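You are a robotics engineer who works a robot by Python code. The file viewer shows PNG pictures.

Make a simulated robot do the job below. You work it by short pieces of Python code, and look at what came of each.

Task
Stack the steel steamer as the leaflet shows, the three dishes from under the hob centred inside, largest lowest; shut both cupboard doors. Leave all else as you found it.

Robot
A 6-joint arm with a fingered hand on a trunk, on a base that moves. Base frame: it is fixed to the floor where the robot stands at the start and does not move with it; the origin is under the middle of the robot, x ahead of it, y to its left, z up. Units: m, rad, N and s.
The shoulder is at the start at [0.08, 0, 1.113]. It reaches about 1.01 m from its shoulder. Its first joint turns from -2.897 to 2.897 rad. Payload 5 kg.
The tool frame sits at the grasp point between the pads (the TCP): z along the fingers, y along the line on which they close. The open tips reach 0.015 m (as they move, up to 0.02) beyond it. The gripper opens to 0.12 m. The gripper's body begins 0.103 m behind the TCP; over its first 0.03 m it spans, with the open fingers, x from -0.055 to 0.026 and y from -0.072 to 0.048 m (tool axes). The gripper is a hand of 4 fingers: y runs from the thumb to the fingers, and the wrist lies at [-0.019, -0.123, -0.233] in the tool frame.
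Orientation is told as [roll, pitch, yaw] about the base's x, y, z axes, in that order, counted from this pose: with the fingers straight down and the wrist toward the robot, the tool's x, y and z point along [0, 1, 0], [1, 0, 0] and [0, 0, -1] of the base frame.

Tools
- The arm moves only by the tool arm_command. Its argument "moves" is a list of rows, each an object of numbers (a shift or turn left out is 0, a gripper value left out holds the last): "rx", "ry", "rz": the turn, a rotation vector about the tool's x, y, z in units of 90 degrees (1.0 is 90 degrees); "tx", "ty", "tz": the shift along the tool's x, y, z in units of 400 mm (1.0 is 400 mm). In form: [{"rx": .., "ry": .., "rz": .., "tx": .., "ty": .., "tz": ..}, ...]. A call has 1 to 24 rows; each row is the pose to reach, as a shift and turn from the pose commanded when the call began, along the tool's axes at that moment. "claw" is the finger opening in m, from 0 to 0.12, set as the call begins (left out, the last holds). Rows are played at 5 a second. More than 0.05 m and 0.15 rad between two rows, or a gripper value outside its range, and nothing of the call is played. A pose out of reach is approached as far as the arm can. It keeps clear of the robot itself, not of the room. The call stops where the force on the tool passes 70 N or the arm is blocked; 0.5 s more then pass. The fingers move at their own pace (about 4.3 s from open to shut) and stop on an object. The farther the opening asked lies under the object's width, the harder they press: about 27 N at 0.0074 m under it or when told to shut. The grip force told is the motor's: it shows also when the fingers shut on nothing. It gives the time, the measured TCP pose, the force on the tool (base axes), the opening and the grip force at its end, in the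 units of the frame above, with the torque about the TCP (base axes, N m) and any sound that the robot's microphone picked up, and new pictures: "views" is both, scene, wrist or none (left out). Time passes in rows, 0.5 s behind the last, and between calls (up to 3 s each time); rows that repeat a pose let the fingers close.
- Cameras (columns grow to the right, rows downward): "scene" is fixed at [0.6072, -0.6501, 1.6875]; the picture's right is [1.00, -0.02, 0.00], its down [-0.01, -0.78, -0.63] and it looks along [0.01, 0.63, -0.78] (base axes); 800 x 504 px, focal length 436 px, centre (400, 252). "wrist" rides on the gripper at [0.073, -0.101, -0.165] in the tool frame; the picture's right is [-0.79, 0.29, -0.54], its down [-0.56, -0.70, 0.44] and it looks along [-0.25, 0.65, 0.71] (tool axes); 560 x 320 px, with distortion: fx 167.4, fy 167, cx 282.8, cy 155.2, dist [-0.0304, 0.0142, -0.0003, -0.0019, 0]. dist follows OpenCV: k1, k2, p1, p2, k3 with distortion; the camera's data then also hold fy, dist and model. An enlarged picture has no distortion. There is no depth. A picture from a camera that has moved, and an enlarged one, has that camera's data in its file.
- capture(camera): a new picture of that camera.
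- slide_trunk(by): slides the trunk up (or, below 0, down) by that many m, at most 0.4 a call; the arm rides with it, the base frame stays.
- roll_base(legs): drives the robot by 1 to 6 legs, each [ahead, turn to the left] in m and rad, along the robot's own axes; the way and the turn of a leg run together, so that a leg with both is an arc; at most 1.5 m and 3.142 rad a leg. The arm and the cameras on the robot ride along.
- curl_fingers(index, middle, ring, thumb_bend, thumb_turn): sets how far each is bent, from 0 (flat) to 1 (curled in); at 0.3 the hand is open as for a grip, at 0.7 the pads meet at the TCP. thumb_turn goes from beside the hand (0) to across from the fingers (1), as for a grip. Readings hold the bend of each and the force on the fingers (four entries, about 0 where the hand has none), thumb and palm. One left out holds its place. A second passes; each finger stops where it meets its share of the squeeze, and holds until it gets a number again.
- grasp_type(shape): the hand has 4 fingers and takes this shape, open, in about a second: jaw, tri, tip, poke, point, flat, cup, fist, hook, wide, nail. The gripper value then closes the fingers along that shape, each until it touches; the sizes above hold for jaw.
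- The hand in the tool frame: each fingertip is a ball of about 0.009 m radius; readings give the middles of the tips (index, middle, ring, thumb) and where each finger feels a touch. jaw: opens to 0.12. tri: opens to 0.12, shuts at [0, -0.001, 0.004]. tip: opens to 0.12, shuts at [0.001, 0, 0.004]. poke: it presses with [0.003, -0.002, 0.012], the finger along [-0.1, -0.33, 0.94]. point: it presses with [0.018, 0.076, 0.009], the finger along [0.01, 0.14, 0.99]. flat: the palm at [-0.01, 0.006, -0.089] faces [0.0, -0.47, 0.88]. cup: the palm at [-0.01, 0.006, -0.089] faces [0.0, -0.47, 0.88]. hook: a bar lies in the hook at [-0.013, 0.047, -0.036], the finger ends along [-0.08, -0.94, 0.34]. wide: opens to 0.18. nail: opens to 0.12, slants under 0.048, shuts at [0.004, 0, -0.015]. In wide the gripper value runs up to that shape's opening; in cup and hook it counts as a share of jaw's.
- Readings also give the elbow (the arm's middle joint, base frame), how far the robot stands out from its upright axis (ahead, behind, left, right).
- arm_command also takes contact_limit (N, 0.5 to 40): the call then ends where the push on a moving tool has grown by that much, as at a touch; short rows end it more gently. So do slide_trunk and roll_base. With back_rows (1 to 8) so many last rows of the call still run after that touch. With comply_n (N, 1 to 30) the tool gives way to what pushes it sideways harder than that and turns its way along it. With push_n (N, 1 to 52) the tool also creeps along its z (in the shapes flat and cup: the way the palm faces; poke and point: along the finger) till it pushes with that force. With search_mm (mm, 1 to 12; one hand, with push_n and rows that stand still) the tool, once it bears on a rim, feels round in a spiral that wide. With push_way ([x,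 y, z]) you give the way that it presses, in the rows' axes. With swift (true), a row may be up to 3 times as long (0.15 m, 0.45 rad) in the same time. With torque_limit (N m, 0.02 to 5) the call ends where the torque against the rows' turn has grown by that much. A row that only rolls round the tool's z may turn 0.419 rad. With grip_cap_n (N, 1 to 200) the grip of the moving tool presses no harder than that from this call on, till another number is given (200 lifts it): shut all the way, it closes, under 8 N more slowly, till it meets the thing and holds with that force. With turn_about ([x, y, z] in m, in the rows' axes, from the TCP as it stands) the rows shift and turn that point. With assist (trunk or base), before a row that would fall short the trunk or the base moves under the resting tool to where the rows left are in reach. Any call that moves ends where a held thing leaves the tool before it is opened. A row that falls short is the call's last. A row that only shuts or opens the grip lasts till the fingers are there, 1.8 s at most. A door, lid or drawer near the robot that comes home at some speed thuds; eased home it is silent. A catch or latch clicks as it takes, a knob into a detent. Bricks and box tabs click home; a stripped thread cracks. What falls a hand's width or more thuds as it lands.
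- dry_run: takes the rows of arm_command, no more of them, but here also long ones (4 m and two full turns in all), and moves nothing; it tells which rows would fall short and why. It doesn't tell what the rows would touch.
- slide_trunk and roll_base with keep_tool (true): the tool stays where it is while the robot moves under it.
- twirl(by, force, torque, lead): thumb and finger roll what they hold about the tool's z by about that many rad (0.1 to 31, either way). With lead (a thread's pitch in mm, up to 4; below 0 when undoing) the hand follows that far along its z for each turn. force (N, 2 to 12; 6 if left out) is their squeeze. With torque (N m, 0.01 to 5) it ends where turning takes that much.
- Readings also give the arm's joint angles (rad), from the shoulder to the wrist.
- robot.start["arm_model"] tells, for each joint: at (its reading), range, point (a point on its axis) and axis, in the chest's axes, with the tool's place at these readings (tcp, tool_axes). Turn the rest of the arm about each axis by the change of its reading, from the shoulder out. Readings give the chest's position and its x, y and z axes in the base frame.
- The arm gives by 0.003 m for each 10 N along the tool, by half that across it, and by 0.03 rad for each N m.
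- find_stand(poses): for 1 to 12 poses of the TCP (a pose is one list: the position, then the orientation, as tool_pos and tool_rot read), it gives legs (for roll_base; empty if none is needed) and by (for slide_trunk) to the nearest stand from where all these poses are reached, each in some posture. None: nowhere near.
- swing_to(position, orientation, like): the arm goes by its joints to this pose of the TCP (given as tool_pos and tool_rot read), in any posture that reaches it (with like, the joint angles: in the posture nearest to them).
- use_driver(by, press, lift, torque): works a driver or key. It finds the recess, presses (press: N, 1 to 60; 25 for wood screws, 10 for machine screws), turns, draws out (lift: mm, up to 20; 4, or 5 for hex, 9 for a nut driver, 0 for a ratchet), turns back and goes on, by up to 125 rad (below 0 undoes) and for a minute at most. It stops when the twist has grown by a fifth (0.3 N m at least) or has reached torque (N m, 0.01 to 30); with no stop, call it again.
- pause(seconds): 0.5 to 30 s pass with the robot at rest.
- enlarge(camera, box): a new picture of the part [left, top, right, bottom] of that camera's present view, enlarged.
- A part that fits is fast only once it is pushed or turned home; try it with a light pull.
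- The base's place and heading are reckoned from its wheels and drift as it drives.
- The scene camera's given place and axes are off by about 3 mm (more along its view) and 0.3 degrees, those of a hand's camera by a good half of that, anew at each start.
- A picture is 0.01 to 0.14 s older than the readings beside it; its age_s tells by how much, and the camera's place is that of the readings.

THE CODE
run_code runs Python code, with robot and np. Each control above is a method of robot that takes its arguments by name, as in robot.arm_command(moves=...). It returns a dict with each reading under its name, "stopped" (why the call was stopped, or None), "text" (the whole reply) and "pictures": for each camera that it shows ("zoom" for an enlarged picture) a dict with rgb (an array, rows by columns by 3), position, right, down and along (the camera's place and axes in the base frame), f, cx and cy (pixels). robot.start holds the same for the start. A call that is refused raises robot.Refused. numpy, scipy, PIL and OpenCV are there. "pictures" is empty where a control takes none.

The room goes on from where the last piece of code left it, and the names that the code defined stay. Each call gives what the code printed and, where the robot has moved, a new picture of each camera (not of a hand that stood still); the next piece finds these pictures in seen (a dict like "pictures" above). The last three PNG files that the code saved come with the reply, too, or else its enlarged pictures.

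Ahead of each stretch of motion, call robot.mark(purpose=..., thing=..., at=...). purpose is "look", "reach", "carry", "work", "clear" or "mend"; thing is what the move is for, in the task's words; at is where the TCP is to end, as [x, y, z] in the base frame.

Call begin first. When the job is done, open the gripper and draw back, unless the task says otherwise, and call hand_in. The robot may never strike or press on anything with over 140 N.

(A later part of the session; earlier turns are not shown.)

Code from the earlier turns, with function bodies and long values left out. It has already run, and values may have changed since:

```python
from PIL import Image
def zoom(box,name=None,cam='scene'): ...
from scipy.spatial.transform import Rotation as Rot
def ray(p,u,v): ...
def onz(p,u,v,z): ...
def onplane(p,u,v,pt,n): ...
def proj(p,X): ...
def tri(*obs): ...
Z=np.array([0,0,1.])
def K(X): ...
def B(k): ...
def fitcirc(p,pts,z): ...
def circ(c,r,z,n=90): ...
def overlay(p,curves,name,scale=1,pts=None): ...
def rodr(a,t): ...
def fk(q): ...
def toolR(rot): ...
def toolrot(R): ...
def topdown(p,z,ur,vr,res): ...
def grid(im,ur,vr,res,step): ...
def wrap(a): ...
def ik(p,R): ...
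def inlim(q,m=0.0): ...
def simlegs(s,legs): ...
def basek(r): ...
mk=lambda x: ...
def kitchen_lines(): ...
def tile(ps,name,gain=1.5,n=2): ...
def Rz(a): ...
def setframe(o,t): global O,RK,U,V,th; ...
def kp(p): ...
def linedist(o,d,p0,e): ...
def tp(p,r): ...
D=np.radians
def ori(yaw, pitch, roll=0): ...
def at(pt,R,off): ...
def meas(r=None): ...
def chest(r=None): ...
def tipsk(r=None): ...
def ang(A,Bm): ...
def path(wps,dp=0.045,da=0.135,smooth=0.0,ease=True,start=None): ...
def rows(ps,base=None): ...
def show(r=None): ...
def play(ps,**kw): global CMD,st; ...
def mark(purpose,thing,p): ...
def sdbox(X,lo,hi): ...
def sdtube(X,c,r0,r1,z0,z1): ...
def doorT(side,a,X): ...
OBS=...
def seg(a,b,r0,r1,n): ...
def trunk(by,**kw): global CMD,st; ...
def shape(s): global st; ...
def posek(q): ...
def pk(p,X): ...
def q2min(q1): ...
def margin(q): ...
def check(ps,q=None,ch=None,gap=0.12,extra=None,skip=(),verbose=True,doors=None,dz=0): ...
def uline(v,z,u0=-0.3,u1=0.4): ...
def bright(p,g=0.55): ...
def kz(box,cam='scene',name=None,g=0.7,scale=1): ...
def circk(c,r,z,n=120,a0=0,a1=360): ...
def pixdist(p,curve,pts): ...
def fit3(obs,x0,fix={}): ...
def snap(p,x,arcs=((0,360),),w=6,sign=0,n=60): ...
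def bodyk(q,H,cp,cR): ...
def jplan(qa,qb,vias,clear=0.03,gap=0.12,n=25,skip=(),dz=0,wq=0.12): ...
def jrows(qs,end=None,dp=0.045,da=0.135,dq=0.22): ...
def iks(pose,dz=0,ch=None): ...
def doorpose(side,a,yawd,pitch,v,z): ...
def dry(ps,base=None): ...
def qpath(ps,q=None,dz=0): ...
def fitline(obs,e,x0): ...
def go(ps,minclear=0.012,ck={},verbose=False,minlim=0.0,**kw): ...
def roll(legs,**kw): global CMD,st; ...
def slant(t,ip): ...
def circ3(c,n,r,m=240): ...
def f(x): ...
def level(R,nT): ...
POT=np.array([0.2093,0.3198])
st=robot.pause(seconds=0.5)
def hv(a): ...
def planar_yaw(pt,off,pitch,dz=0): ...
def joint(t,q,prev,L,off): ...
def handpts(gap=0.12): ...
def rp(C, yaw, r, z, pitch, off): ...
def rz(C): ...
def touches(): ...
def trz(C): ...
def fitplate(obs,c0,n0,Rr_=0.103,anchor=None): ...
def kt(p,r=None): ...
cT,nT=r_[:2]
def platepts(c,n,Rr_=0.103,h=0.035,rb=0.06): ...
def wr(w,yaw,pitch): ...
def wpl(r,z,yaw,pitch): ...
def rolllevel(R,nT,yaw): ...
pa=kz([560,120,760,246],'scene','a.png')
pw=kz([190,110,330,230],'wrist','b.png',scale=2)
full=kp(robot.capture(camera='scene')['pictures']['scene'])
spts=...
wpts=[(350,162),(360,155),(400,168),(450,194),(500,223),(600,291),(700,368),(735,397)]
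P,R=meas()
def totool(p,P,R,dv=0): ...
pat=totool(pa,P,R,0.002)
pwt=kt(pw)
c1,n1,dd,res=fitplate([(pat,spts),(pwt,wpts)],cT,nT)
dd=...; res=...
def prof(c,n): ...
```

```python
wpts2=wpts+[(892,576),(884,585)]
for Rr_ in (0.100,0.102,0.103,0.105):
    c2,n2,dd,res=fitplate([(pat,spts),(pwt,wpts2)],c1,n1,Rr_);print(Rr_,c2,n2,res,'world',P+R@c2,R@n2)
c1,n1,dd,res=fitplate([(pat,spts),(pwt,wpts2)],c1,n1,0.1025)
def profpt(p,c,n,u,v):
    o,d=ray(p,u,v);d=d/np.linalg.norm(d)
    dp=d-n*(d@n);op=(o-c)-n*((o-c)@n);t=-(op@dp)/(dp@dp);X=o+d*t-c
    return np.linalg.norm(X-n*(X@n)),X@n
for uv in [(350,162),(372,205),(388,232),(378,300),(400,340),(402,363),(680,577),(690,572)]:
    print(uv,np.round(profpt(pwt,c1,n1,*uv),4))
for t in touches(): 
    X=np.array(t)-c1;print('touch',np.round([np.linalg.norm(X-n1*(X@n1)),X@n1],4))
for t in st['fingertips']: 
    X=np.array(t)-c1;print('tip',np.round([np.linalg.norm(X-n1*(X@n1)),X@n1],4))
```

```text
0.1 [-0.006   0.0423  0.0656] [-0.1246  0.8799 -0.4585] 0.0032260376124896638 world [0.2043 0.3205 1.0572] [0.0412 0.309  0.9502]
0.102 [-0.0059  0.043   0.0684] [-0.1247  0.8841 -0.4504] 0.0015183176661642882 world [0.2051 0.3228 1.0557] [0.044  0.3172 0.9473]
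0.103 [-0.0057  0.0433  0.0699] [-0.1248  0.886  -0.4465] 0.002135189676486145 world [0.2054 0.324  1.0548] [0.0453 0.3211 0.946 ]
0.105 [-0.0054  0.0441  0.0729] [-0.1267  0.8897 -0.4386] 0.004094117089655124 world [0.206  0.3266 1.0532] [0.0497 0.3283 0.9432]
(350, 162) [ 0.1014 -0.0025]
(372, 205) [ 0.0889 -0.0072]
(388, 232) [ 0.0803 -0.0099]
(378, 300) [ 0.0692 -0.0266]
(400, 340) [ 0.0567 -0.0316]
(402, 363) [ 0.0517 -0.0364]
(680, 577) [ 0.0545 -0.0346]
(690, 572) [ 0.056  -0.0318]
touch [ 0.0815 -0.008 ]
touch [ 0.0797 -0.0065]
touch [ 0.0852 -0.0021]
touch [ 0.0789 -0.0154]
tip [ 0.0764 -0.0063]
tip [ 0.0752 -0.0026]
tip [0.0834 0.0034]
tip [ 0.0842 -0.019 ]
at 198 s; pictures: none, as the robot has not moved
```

```python
cT,nT=c1,n1
def sph(p,S):
    out=[]
    for s in S:
        d=s[:3]-np.array(p['position']);out.append(circ3(s[:3],d,s[3],40))
    return out
H=handpts(0.002)
pw2=kt(kz([240,110,380,240],'wrist',None,scale=2))
overlay(pw2,sph(pw2,H[48:61:1]),'b.png')
print(H[48:61])
```

```text
[[ 0.005  -0.03   -0.09    0.018 ]
 [ 0.0037 -0.0316 -0.0805  0.0167]
 [ 0.0025 -0.0333 -0.071   0.0155]
 [ 0.0013 -0.0349 -0.0615  0.0142]
 [ 0.     -0.0365 -0.052   0.013 ]
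 [ 0.     -0.0365 -0.052   0.012 ]
 [ 0.     -0.033  -0.041   0.0117]
 [ 0.     -0.0294 -0.0301  0.0113]
 [ 0.     -0.0259 -0.0191  0.011 ]
 [ 0.     -0.0259 -0.0191  0.0105]
 [ 0.     -0.0221 -0.0135  0.0101]
 [ 0.     -0.0184 -0.0078  0.0097]
 [ 0.     -0.0147 -0.0022  0.0094]]
at 198 s; pictures: b.png
```

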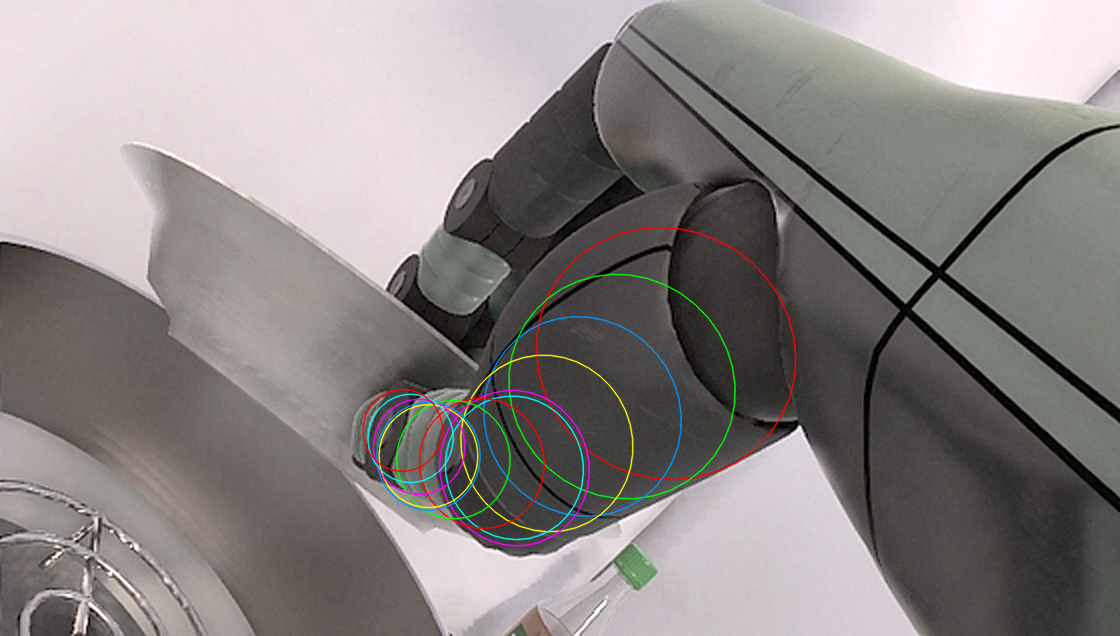

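```python
def frame(h,n): 
    h=h-n*(h@n);h/=np.linalg.norm(h);return np.stack([h,np.cross(n,h),n],1)
def ppose(beta,a,C,zs,rf,hh):
    h=hv(a);F=np.array([C[0],C[1],zs])+h*rf;Q=Rot.from_rotvec(np.cross(Z,h)*D(beta)).as_matrix()
    return F+Q@(-h*rf+Z*hh),Q@frame(h,Z)
TT=np.array(st['fingertips'][3])
def heldpose(beta,a,C,zs,rf,hh,cT,nT,TT):
    c,Fw=ppose(beta,a,C,zs,rf,hh);R=Fw@frame(cT-TT,nT).T;return at(c,R,cT)
def restpose(beta,phi,ell,a,C,zs,rf,hh,Rr_,yaw=None,TT0=np.array([0,-0.010,0.004]),sl=32):
    c,Fw=ppose(beta,a,C,zs,rf,hh);E=c-Fw[:,0]*Rr_-Fw[:,2]*0.002;e=D(phi-sl);h=hv(a)
    d=-h*np.cos(e)+Z*np.sin(e);nn=h*np.sin(e)+Z*np.cos(e)
    return at(E-d*ell-nn*(0.009+ell*0.05),ori(a if yaw is None else yaw,phi),TT0)
def clr(ps,ob,gap=0.0,idx=slice(None)):
    H=handpts(gap)[idx];p,R=ps;d=OBS[ob](H[:,:3]@R.T+p)-H[:,3];return round(float(d.min()),4),int(d.argmin())
aP=72;Cf=np.array([*POT[:2],0])+hv(aP)*0.004
arg=(aP,Cf,0.916,0.053,0.0355)
for b in (18,20,22,24,26,28):
    hp=heldpose(b,*arg,cT,nT,TT);z_=hp[1][:,2];print(b,hp[0],'yaw %.1f pitch %.1f'%(np.degrees(np.arctan2(z_[1],z_[0])),np.degrees(-np.arcsin(z_[2]))),'xz',hp[1][2,0],clr(hp,'pot'))
for phi in (70,80,90,100,105,110,115):
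    print(phi,[clr(restpose(b,phi,0.006,*arg,0.1025),'pot')[0] for b in (20,16,12,8,6,4,2,0)])
for dz in (0,0.08,0.16):
    check([heldpose(23,*arg,cT,nT,TT)]+[restpose(b,phi,0.006,*arg,0.1025) for b,phi in ((16,80),(8,100),(0,110),(0,115))],gap=0,dz=dz)
```

```text
18 [0.1881 0.2613 0.9838] yaw 69.9 pitch 44.6 xz -0.10847452525903219 (-0.0014, 52)
20 [0.1888 0.2636 0.9879] yaw 69.8 pitch 46.6 xz -0.10596673135520593 (0.0055, 52)
22 [0.1896 0.266  0.9919] yaw 69.7 pitch 48.6 xz -0.10332983331214703 (0.0123, 52)
24 [0.1905 0.2686 0.9959] yaw 69.6 pitch 50.6 xz -0.10056704378393795 (0.0192, 52)
26 [0.1913 0.2713 0.9997] yaw 69.5 pitch 52.6 xz -0.09768172880404367 (0.0261, 52)
28 [0.1923 0.2742 1.0035] yaw 69.4 pitch 54.6 xz -0.09467740368431848 (0.0329, 52)
70 [0.0242, 0.0141, 0.0038, -0.0057, -0.0076, -0.0118, -0.0111, -0.012]
80 [0.0277, 0.0173, 0.0083, -0.0007, -0.0046, -0.0063, -0.011, -0.0145]
90 [0.0316, 0.0211, 0.0115, 0.005, 0.0005, -0.0025, -0.0047, -0.0092]
100 [0.034, 0.0247, 0.0153, 0.0078, 0.0057, 0.0026, 0.0006, -0.0016]
105 [0.0345, 0.0257, 0.0173, 0.0095, 0.0072, 0.0054, 0.0031, 0.0018]
110 [0.0347, 0.0265, 0.0189, 0.0114, 0.0088, 0.0071, 0.0057, 0.0044]
115 [0.0342, 0.0268, 0.02, 0.0133, 0.0105, 0.0088, 0.0074, 0.0061]
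0 [0.19  0.267 0.994] [ 0.25  0.36  1.77  0.03 -0.79 -0.13] lim 0.64 step 0.18 pot 0.016 top 0.164
1 [0.186 0.247 0.986] [ 0.24  0.61  1.67 -0.03 -1.46  0.03] lim 0.55 step 0.67 pot 0.017 knobs 0.158
2 [0.182 0.236 0.964] [ 0.24  0.79  1.38 -0.02 -1.7   0.03] lim 0.30 step 0.28 pot 0.008 top 0.138
3 [0.18  0.229 0.942] [ 0.24  0.87  1.18 -0.01 -1.75  0.03] lim 0.25 step 0.20 pot 0.004 top 0.115
4 [0.18  0.228 0.942] [ 0.25  0.94  1.05 -0.01 -1.78  0.03] lim 0.23 step 0.13 pot 0.006 top 0.114
0 [0.19  0.267 0.994] [ 0.25  0.3   1.62  0.04 -0.57 -0.14] lim 0.58 step 0.33 pot 0.016 knobs 0.165
1 [0.186 0.247 0.986] [ 0.24  0.52  1.58 -0.03 -1.27  0.04] lim 0.73 step 0.70 pot 0.017 knobs 0.158
2 [0.182 0.236 0.964] [ 0.24  0.71  1.3  -0.02 -1.53  0.04] lim 0.48 step 0.28 pot 0.008 top 0.138
3 [0.18  0.229 0.942] [ 0.24  0.8   1.07 -0.01 -1.58  0.04] lim 0.43 step 0.22 pot 0.004 top 0.115
4 [0.18  0.228 0.942] [ 0.25  0.88  0.93 -0.01 -1.6   0.04] lim 0.41 step 0.15 pot 0.006 top 0.114
0 [0.19  0.267 0.994] [ 0.25  0.27  1.42  0.06 -0.35 -0.16] lim 0.55 step 0.56 pot 0.016 knobs 0.165
1 [0.186 0.247 0.986] [ 0.24  0.46  1.43 -0.04 -1.07  0.05] lim 0.74 step 0.72 pot 0.017 knobs 0.158
2 [0.182 0.236 0.964] [ 0.24  0.66  1.15 -0.02 -1.33  0.04] lim 0.67 step 0.29 pot 0.008 top 0.138
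3 [0.18  0.229 0.942] [ 0.24  0.78  0.88 -0.01 -1.36  0.04] lim 0.64 step 0.27 pot 0.004 top 0.115
4 [0.18  0.228 0.942] [ 0.25  0.88  0.69 -0.01 -1.36  0.04] lim 0.64 step 0.19 pot 0.006 top 0.114
at 198 s; pictures: none, as the robot has not moved
```

```python
hp=heldpose(21,*arg,cT,nT,TT)
PLx=platepts(cT,nT,0.1025,0.0355,0.053)
mark('carry','large dish',hp[0])
CMD=meas()
ps=path([(hp[0]+Z*0.012,hp[1])],dp=0.012,da=0.02)
go(ps,minclear=0.006,ck=dict(gap=0,extra=PLx))
pw=kz([190,110,330,230],'wrist',None,scale=2);pa=kz([560,140,760,266],'scene',None)
P,R=meas()
def prof(c,n,Rr_=0.1025,rf=0.053,hh=0.0355): return [circ3(c,n,Rr_),circ3(c-n*hh,n,rf)]
overlay(totool(pa,P,R,0.002),prof(cT,nT),'a.png');overlay(kt(pw),prof(cT,nT)+[(circk(POT,0.128,0.984)-P)@R,(circk(POT,0.074,0.916)-P)@R],'b.png')
```

```text
rows 8 clear 0.010 lim 0.63 step 0.02 every row is in reach
t 200.6 stop: None | p [0.1895 0.2638 1.0034] err mm [ 0.3 -1.   1.5] deg [ 0.28 -0.74  0.03] F [ 0.7  0.7 -3.2] T [-0.24  0.05 -0.01] gap 0.0019 grip 27.1 ff [18.7, 5.7, 3.7, 0.1, 28.2, 0.0] q [0.243, 0.344, 0.0, 1.794, 0.023, -0.749, -0.138] chest z 1.3133
   > touch: [[0.0107, 0.0008, 0.0007], [-0.015, -0.0003, 0.0013], [-0.0373, 0.0022, 0.0022], [0.0001, -0.0064, 0.0058]]
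   > joints allow a turn about the tool's z of: [2.793, -2.793]
at 201 s; pictures: scene, wrist, a.png, b.png
```

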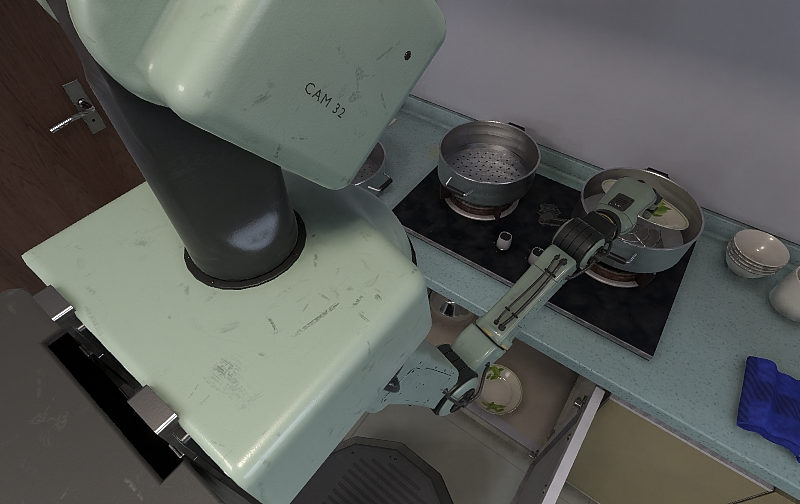

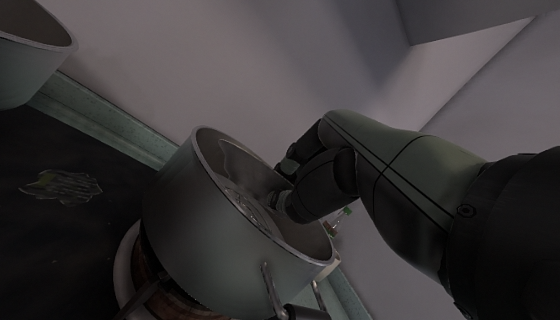

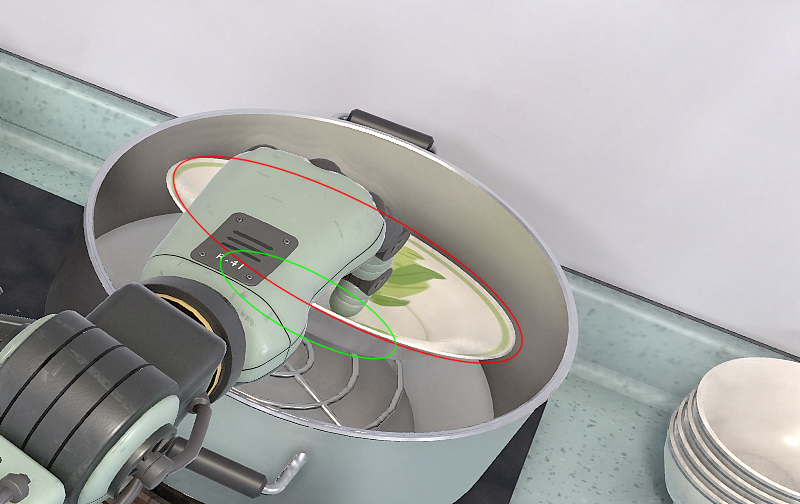

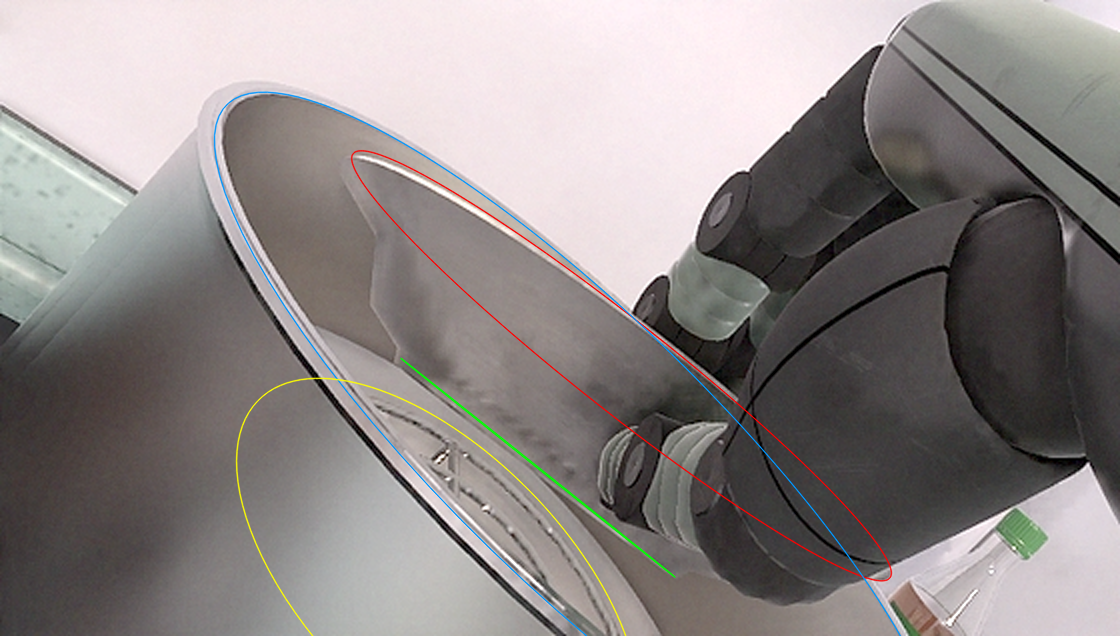

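```python
spts=[(182,209),(171,194),(166,177),(176,162),(200,156),(226,158),(420,232),(460,260),(495,295),(514,330),(508,353),(480,359),(440,355),(395,341),(350,322),(313,303)]
wpts=[(340,172),(345,161),(362,155),(400,165),(450,187),(500,214),(600,285),(700,365),(735,398),(890,580),(882,587)]
pat=totool(pa,P,R,0.002);pwt=kt(pw)
c1,n1,dd,res=fitplate([(pat,spts),(pwt,wpts)],cT,nT,0.1023);print(c1,n1,dd,res,'world',P+R@c1,R@n1)
x0=np.array([POT[0],POT[1],0.984,0.1335])
pts=snap(pa,x0,arcs=((-60,200),),w=5);print(fit3([(pa,pts)],x0,{2:0.984}))
overlay(pa,[circk(POT,0.1335,0.984),circk(POT,0.128,0.984),circk(POT,0.074,0.916),circ3(P+R@c1,R@n1,0.1023)],'a.png')
overlay(pwt,prof(c1,n1),'b.png')
```

```text
[-0.0038  0.0422  0.0664] [-0.1123  0.8864 -0.4492] [-0.0017 -0.3261 -0.6431] 0.0035705771782529702 world [0.2134 0.3362 0.9835] [0.0864 0.3398 0.9365]
(array([0.2099, 0.3216, 0.984 , 0.1319]), np.float64(0.0011584633167062424))
at 201 s; pictures: a.png, b.png
```

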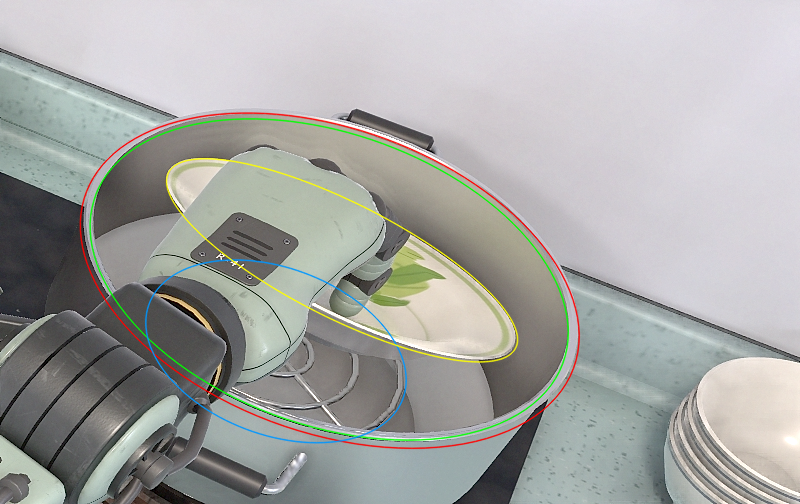

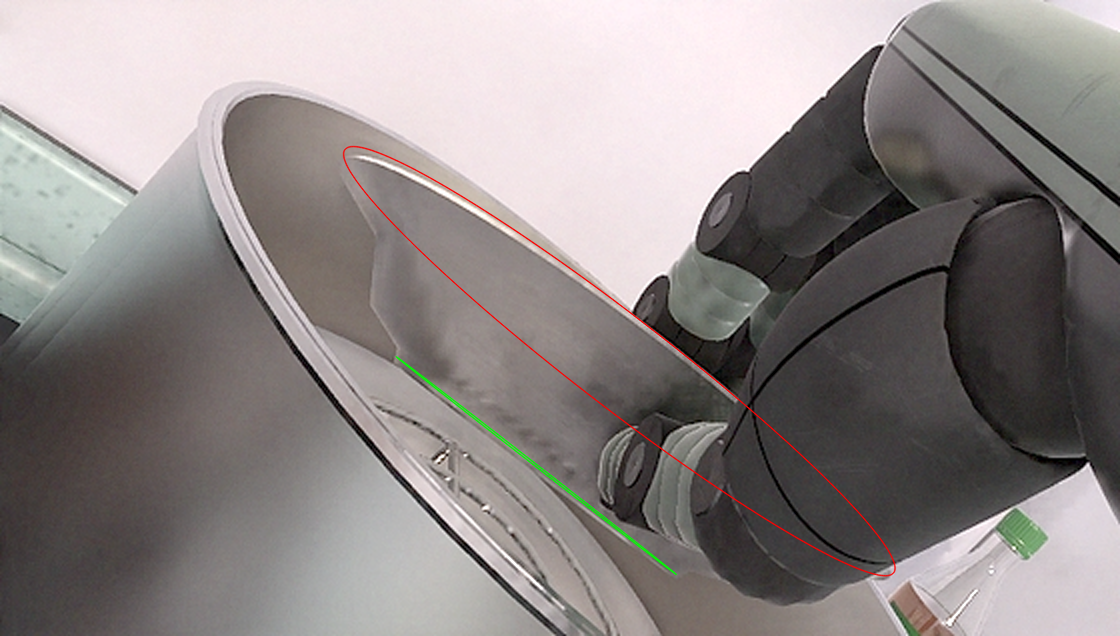

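```python
pr=kz([175,115,355,290],'wrist','b.png',scale=3,g=0.5);pb=kz([572,155,712,255],'scene','a.png',scale=1.5)
```

```text
at 201 s; pictures: b.png, a.png
```

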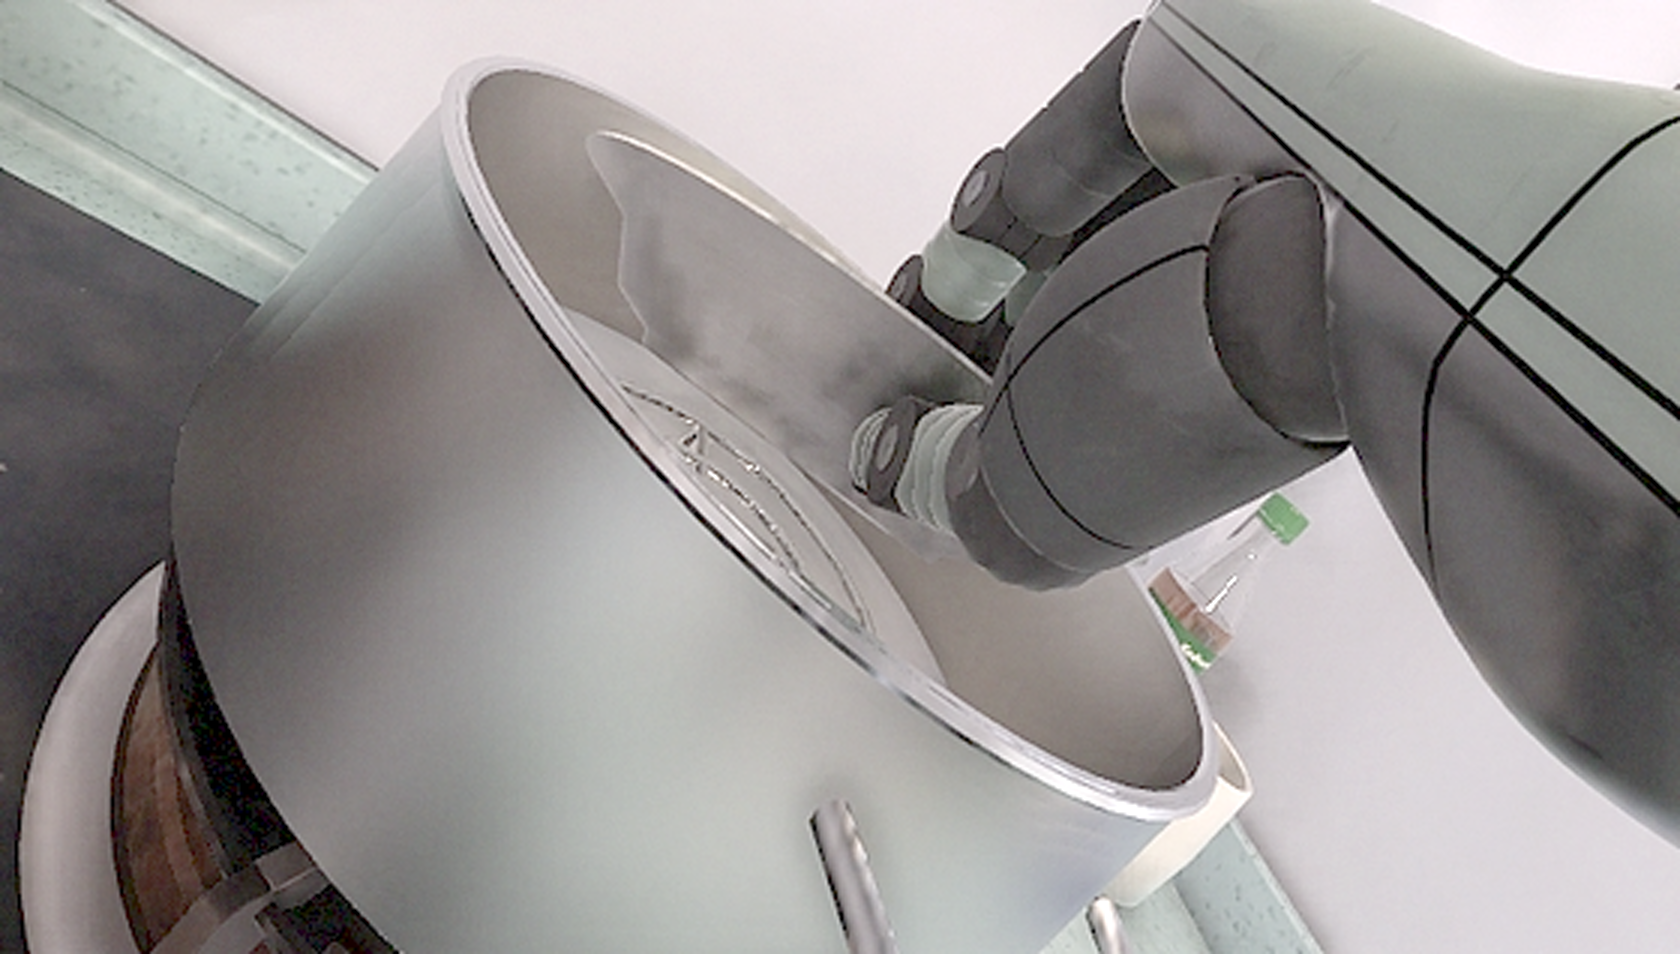

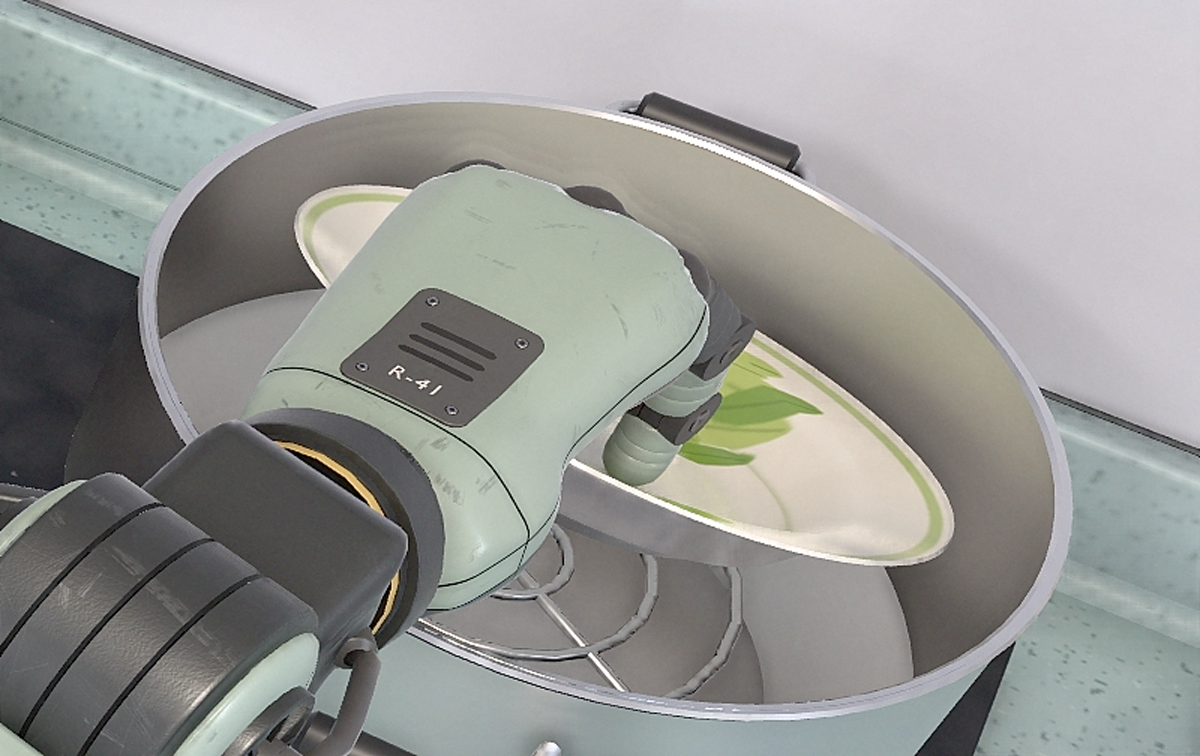

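```python
wp=[(466,110),(478,80),(515,68),(570,83),(640,123),(476,160),(520,250),(600,368),(700,487),(800,578),(945,686),(1050,752),(1120,783),(1170,787),(1199,760),(1195,705),(1165,635),(1128,572)]
sp=[(158,300),(175,225),(235,163),(330,120),(440,102),(560,106),(700,145),(830,207),(950,298),(1030,400),(1057,490),(1042,570),(990,635),(900,684),(780,704),(660,697),(540,671),(440,629),(165,365),(198,432)]
xw,r_=fit3([(pr,wp)],[*POT[:2],0.984,0.127],{2:0.984});print('wrist',xw,r_)
xs,r_=fit3([(pb,sp)],[*POT[:2],0.984,0.127],{2:0.984});print('scene',xs,r_)
print('both',fit3([(pr,wp),(pb,sp)],[*POT[:2],0.984,0.127]))
print('wrist R fixed',fit3([(pr,wp)],[*POT[:2],0.984,0.127],{3:xs[3]}))
rw=[(625,385),(660,401),(700,424),(760,470),(810,530),(850,595),(862,625)];rs=[(735,575),(736,610),(720,655),(680,692)]
for R_ in (0.068,0.07,0.072): print('rack',fit3([(pr,rw),(pb,rs)],[*POT[:2],0.915,R_],{3:R_,1:0.322}))
```

```text
wrist [0.2111 0.3278 0.984  0.1301] 0.0008956570851952122
scene [0.2093 0.3253 0.984  0.1277] 0.0004560399929912651
both (array([0.2091, 0.324 , 0.9849, 0.1277]), np.float64(0.000699589223639133))
wrist R fixed (array([0.2085, 0.3236, 0.9852, 0.1277]), np.float64(0.0008810410135367052))
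rack (array([0.2124, 0.322 , 0.914 , 0.068 ]), np.float64(0.0012463709468514303))
rack (array([0.2105, 0.322 , 0.9133, 0.07  ]), np.float64(0.0008593822363106299))
rack (array([0.2086, 0.322 , 0.9127, 0.072 ]), np.float64(0.000618199586760176))
at 201 s; pictures: none, as the robot has not moved
```

```python
POT=np.array(POT,float);POT[:2]=[0.209,0.3233]
cT,nT=c1,n1;TT=np.array(st['fingertips'][3])
Cf=np.array([*POT[:2],0])+hv(aP)*0.002
aP=73.5;arg=(aP,Cf,0.915,0.053,0.0355)
hp=heldpose(21,*arg,cT,nT,TT);print(hp[0],np.degrees(ang(hp[1],R)))
CMD=meas()
ps=path([(hp[0]+Z*0.005,hp[1]),(hp[0]-Z*0.003,hp[1])],dp=0.0025,da=0.02,ease=False)
go(ps,minclear=0.003,ck=dict(gap=0),contact_limit=1.5)
pw=kz([190,110,330,230],'wrist',None,scale=2);pa=kz([560,140,760,266],'scene',None)
P,R=meas()
overlay(totool(pa,P,R,0.002),prof(cT,nT),'a.png');overlay(kt(pw),prof(cT,nT)+[(circk(POT,0.128,0.985)-P)@R,(circk(POT,0.072,0.913)-P)@R],'b.png')
```

```text
[0.1908 0.2685 0.9877] 1.0139952173804034
rows 8 clear 0.004 lim 0.62 step 0.01 every row is in reach
t 202.5 stop: None | p [0.1899 0.2667 0.985 ] err mm [-0.9 -1.8  0.3] deg [ 0.38 -0.28 -0.21] F [-0.  -0.3 -2.5] T [-0.18  0.04 -0.04] gap 0.0019 grip 27.0 ff [18.5, 5.1, 3.7, 0.1, 27.0, 0.1] q [0.246, 0.339, 0.0, 1.751, 0.03, -0.702, -0.133] chest z 1.3133
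   > touch: [[0.0098, 0.0009, 0.0005], [-0.0129, 0.0004, 0.0009], [-0.0368, 0.002, 0.0015], [0.0, -0.0055, 0.0058]]
   > joints allow a turn about the tool's z of: [2.967, -2.967]
at 203 s; pictures: scene, wrist, a.png, b.png
```

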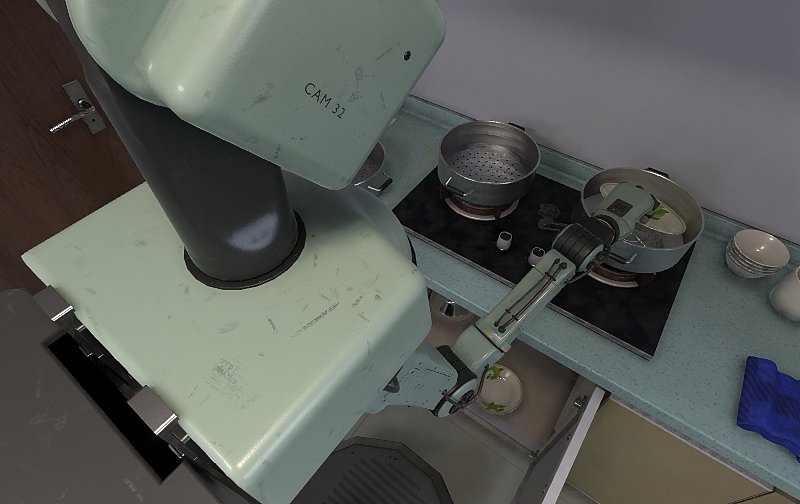

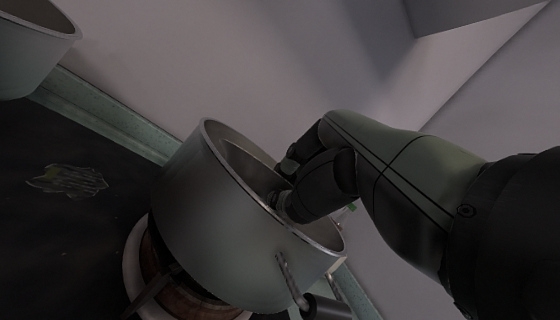

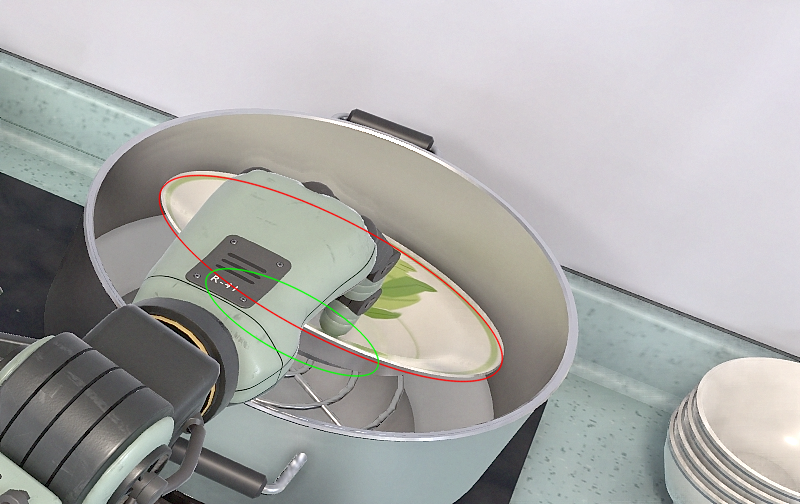

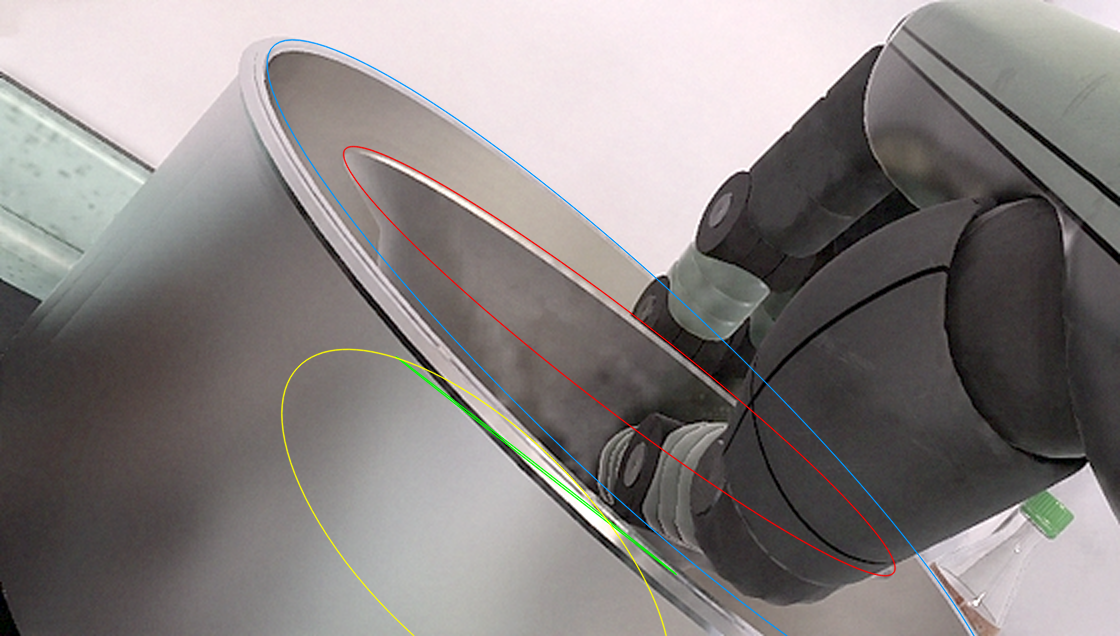

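```python
st=robot.curl_fingers(index=0.42,middle=0.42,ring=0.42);show();print(st['fingertips'],st['bend'])
pw=kz([190,110,330,230],'wrist',None,scale=2);pa=kz([560,140,760,266],'scene',None)
P,R=meas()
overlay(totool(pa,P,R,0.002),prof(cT,nT),'a.png');overlay(kt(pw),prof(cT,nT),'b.png')
```

```text
t 203.8 stop: None | p [0.1899 0.2665 0.9845] err mm [-0.9 -2.  -0.2] deg [ 0.2   0.09 -0.07] F [ 0.4  0.6 -0.5] T [ 0.02 -0.03  0.  ] gap 0.0357 grip 0.7 ff [0.0, 0.1, 0.1, 0.0, 1.1, 0.0] q [0.246, 0.339, 0.0, 1.749, 0.033, -0.703, -0.129] chest z 1.3133
   > mean force: [-0.28, -0.37, -1.64]
   > touch: [-, -, -, [-0.0011, -0.0059, 0.0024]]
[[0.0101, 0.0347, 0.0062], [-0.0129, 0.0367, 0.0059], [-0.0362, 0.042, 0.0026], [0.0004, -0.0153, 0.0034]] [0.52, 0.51, 0.47, 0.66, 1.0]
at 204 s; pictures: scene, wrist, a.png, b.png
```

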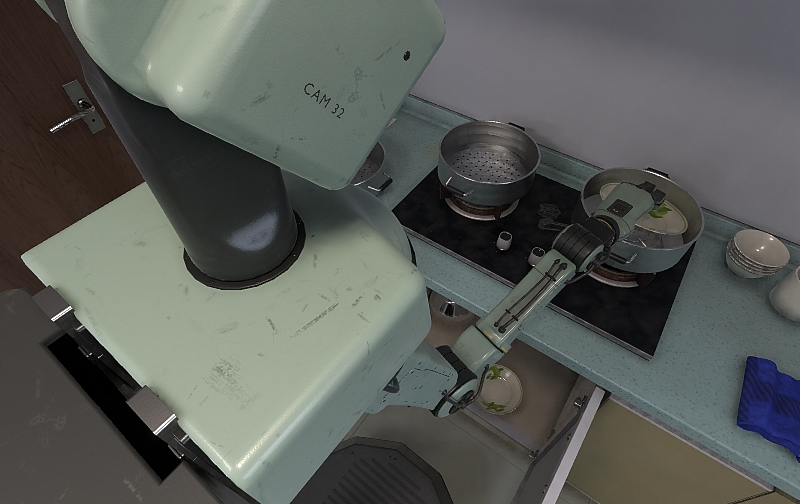

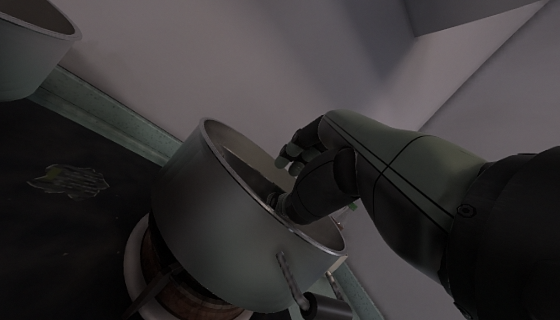

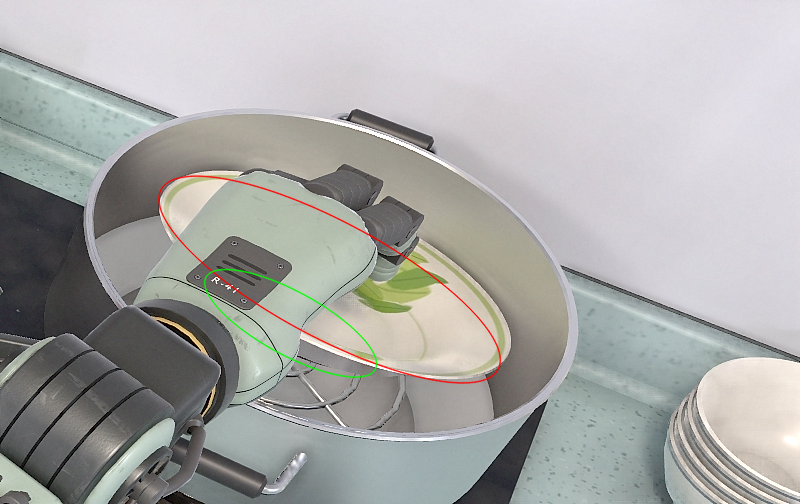

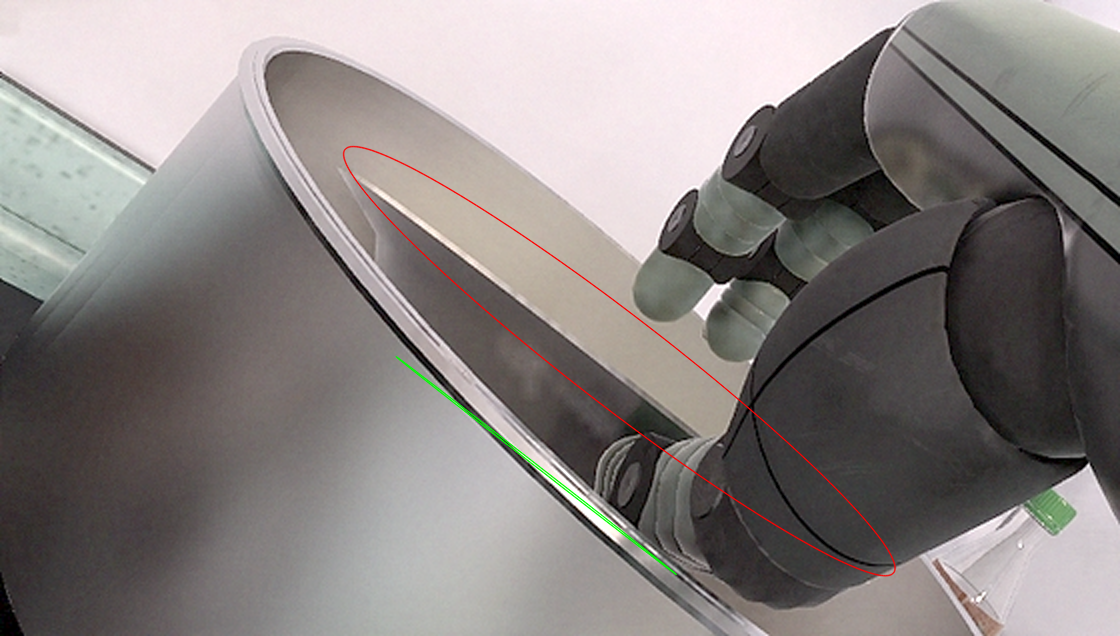

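```python
spts=[(173,240),(162,220),(159,200),(168,181),(195,172),(235,171),(422,239),(460,265),(495,302),(510,338),(503,364),(475,377),(430,377),(390,370),(345,355),(302,338)]
wpts=[(338,168),(370,187),(400,207),(450,243),(500,281),(600,361),(695,437)]
def shiftcam(p,d):
    q=dict(p);q['position']=np.array(p['position'])+d;return q
pas=shiftcam(pa,[0,-0.001,0])
cw,nw,dd,res=fitplate([(pas,spts),(pw,wpts)],P+R@cT,R@nT,0.1023);print(cw,nw,res,'beta',np.degrees(np.arccos(nw[2])),'az',np.degrees(np.arctan2(nw[1],nw[0])))
ft=circ3(cw-nw*0.0355,nw,0.053);F=ft[ft[:,2].argmin()];a_=np.degrees(np.arctan2(nw[1],nw[0]));print('far foot',F,'final centre',F-hv(a_)*0.053,'POT',POT)
X=tipsk()[3]-cw;print('thumb',np.linalg.norm(X-nw*(X@nw)),X@nw,np.degrees(np.arctan2(-X[1],-X[0])))
overlay(pas,prof(cw,nw),'a.png');overlay(pw,prof(cw,nw),'b.png')
```

```text
[0.2145 0.3452 0.9655] [0.0479 0.2521 0.9665] 0.0024065512648755233 beta 14.867217039129628 az 79.24721161635101
far foot [0.2225 0.3865 0.9176] final centre [0.2126 0.3345 0.9176] POT [0.209  0.3233]
thumb 0.0899846353186246 -0.01733317191984308 73.54572845887377
at 204 s; pictures: a.png, b.png
```

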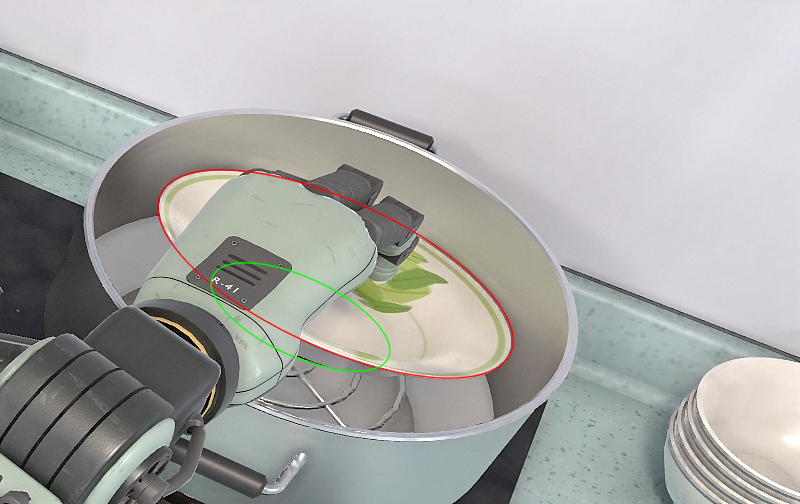

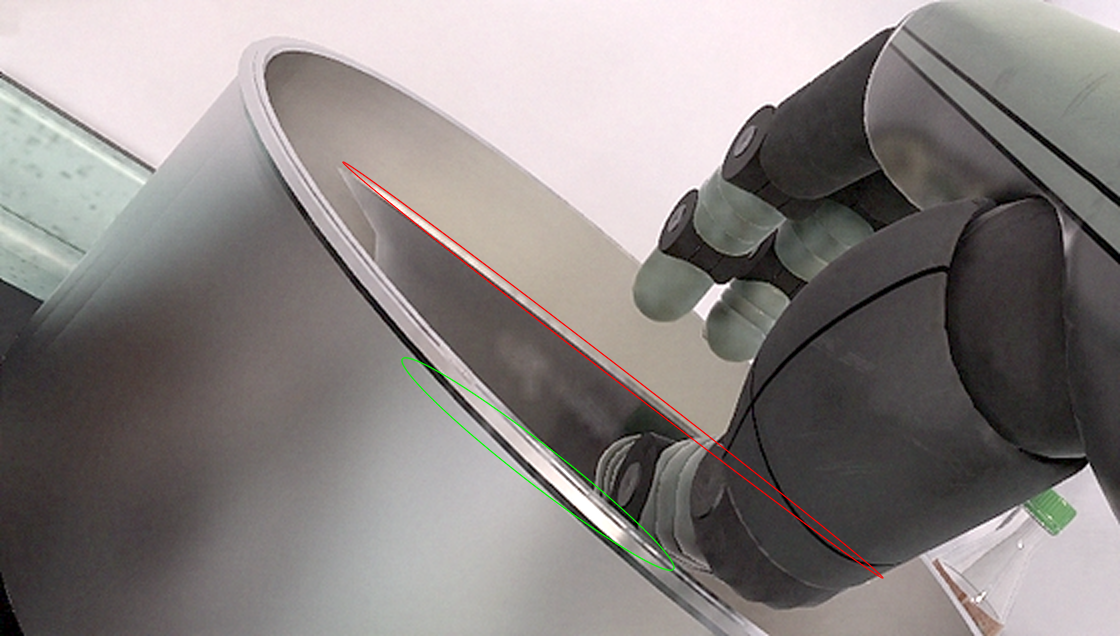

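```python
OBS['pot']=lambda X:np.minimum(sdtube(X,POT,0.128,0.134,0.81,0.985),sdbox(X,[POT[0]-0.04,POT[1]-0.177,0.952],[POT[0]+0.04,POT[1]-0.13,0.97]))
TT=np.array(st['fingertips'][3]);aP=73.5
Cn=F-hv(a_)*0.053;arg=(aP,Cn,0.9176,0.053,0.0355)
print('now',clr(meas(),'pot',0.011),tipsk()[3])
for phi in (50,55,60,65,70,75,80,85,90,95,100):
    print(phi,[clr(restpose(b,phi,0.008,*arg,0.1023,TT0=TT,sl=31),'pot',0.011)[0] for b in (15,13,11,9,7,5,3,1,0)])
sched=[(14,55,0.0125),(12.5,62,0.010),(10.5,70,0.008),(7.5,80,0.007),(4,90,0.006),(1,97,0.005),(-1,100,0.004)]
W=[restpose(b,ph,l,*arg,0.1023,TT0=TT,sl=31) for b,ph,l in sched]
for w in W: print(w[0]+w[1]@TT,clr(w,'pot',0.011),'index z',(w[0]+w[1]@[0.01,0.05,0.006])[2]-0.953)
```

```text
now (-0.0004, 52) [0.1886 0.2575 0.9717]
50 [0.0069, 0.0015, -0.0035, -0.0073, -0.0122, -0.0107, -0.0122, -0.0136, -0.0142]
55 [0.0103, 0.0048, -0.0005, -0.0054, -0.0082, -0.0123, -0.0113, -0.0126, -0.0132]
60 [0.0138, 0.0083, 0.0028, -0.0024, -0.0066, -0.0094, -0.0127, -0.0113, -0.0119]
65 [0.0164, 0.0117, 0.0063, 0.001, -0.0039, -0.0069, -0.0109, -0.0136, -0.013]
70 [0.0188, 0.0139, 0.0095, 0.0046, -0.0005, -0.0047, -0.0072, -0.0126, -0.0153]
75 [0.0213, 0.0163, 0.0117, 0.0077, 0.003, -0.0016, -0.0045, -0.0091, -0.0118]
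80 [0.023, 0.0188, 0.0141, 0.0099, 0.0066, 0.0018, -0.0019, -0.0052, -0.0079]
85 [0.0244, 0.0202, 0.0166, 0.0123, 0.0087, 0.0054, 0.0014, -0.001, -0.0035]
90 [0.0259, 0.0217, 0.018, 0.0148, 0.011, 0.0082, 0.0048, 0.002, 0.0009]
95 [0.0276, 0.0232, 0.0194, 0.0164, 0.0135, 0.0104, 0.0084, 0.0052, 0.0042]
100 [0.0293, 0.0249, 0.021, 0.0178, 0.0155, 0.0129, 0.0108, 0.0087, 0.0075]
[0.1893 0.2558 0.9738] (0.0086, 52) index z 0.056123040127188495
[0.1877 0.2504 0.9706] (0.0084, 54) index z 0.04598634748581998
[0.1861 0.245  0.9665] (0.0085, 55) index z 0.033391195891351644
[0.1845 0.2395 0.9597] (0.0069, 55) index z 0.015445727368994855
[0.183  0.2343 0.9519] (0.0064, 55) index z -0.0036812818447093942
[0.1819 0.2308 0.9455] (0.0065, 54) index z -0.01806347284783838
[0.1814 0.229  0.9414] (0.006, 54) index z -0.025546493933258807
at 204 s; pictures: none, as the robot has not moved
```

```python
sched=[(14,55,0.0125),(12.5,62,0.010),(10.5,70,0.008),(7.5,80,0.007),(4,88,0.006),(1.5,93,0.005),(0,95,0.003)]
W=[restpose(b,ph,l,*arg,0.1023,TT0=TT,sl=31) for b,ph,l in sched]
mark('carry','large dish',W[-1][0])
CMD=meas();ps=path(W,dp=0.006,da=0.07,smooth=0.5)
go(ps,minclear=0.001,ck=dict(gap=0.011),contact_limit=8)
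print(st['fingertips'],st['bend'])
pw=kz([190,110,360,250],'wrist','b.png',scale=2);pa=kz([560,140,760,266],'scene','a.png')
```

```text
rows 14 clear 0.002 lim 0.42 step 0.09 every row is in reach
t 207.3 stop: None | p [0.1866 0.2467 0.9467] err mm [0.2 2.2 0.3] deg [ 0.11 -0.09 -0.09] F [ 0.5  0.7 -0.5] T [-0.04 -0.02  0.  ] gap 0.0482 grip 0.0 ff [0.1, 0.0, 0.1, 0.1, 0.1, 0.0] q [0.248, 0.737, 0.0, 1.408, -0.003, -1.583, 0.007] chest z 1.3133
   > joints allow a turn about the tool's z of: [1.571, -1.396]
[[0.0092, 0.0496, 0.0051], [-0.0136, 0.0502, 0.0044], [-0.0366, 0.05, 0.0012], [-0.0004, -0.0127, 0.0026]] [0.42, 0.43, 0.42, 0.68, 1.0]
at 207 s; pictures: scene, wrist, b.png, a.png
```

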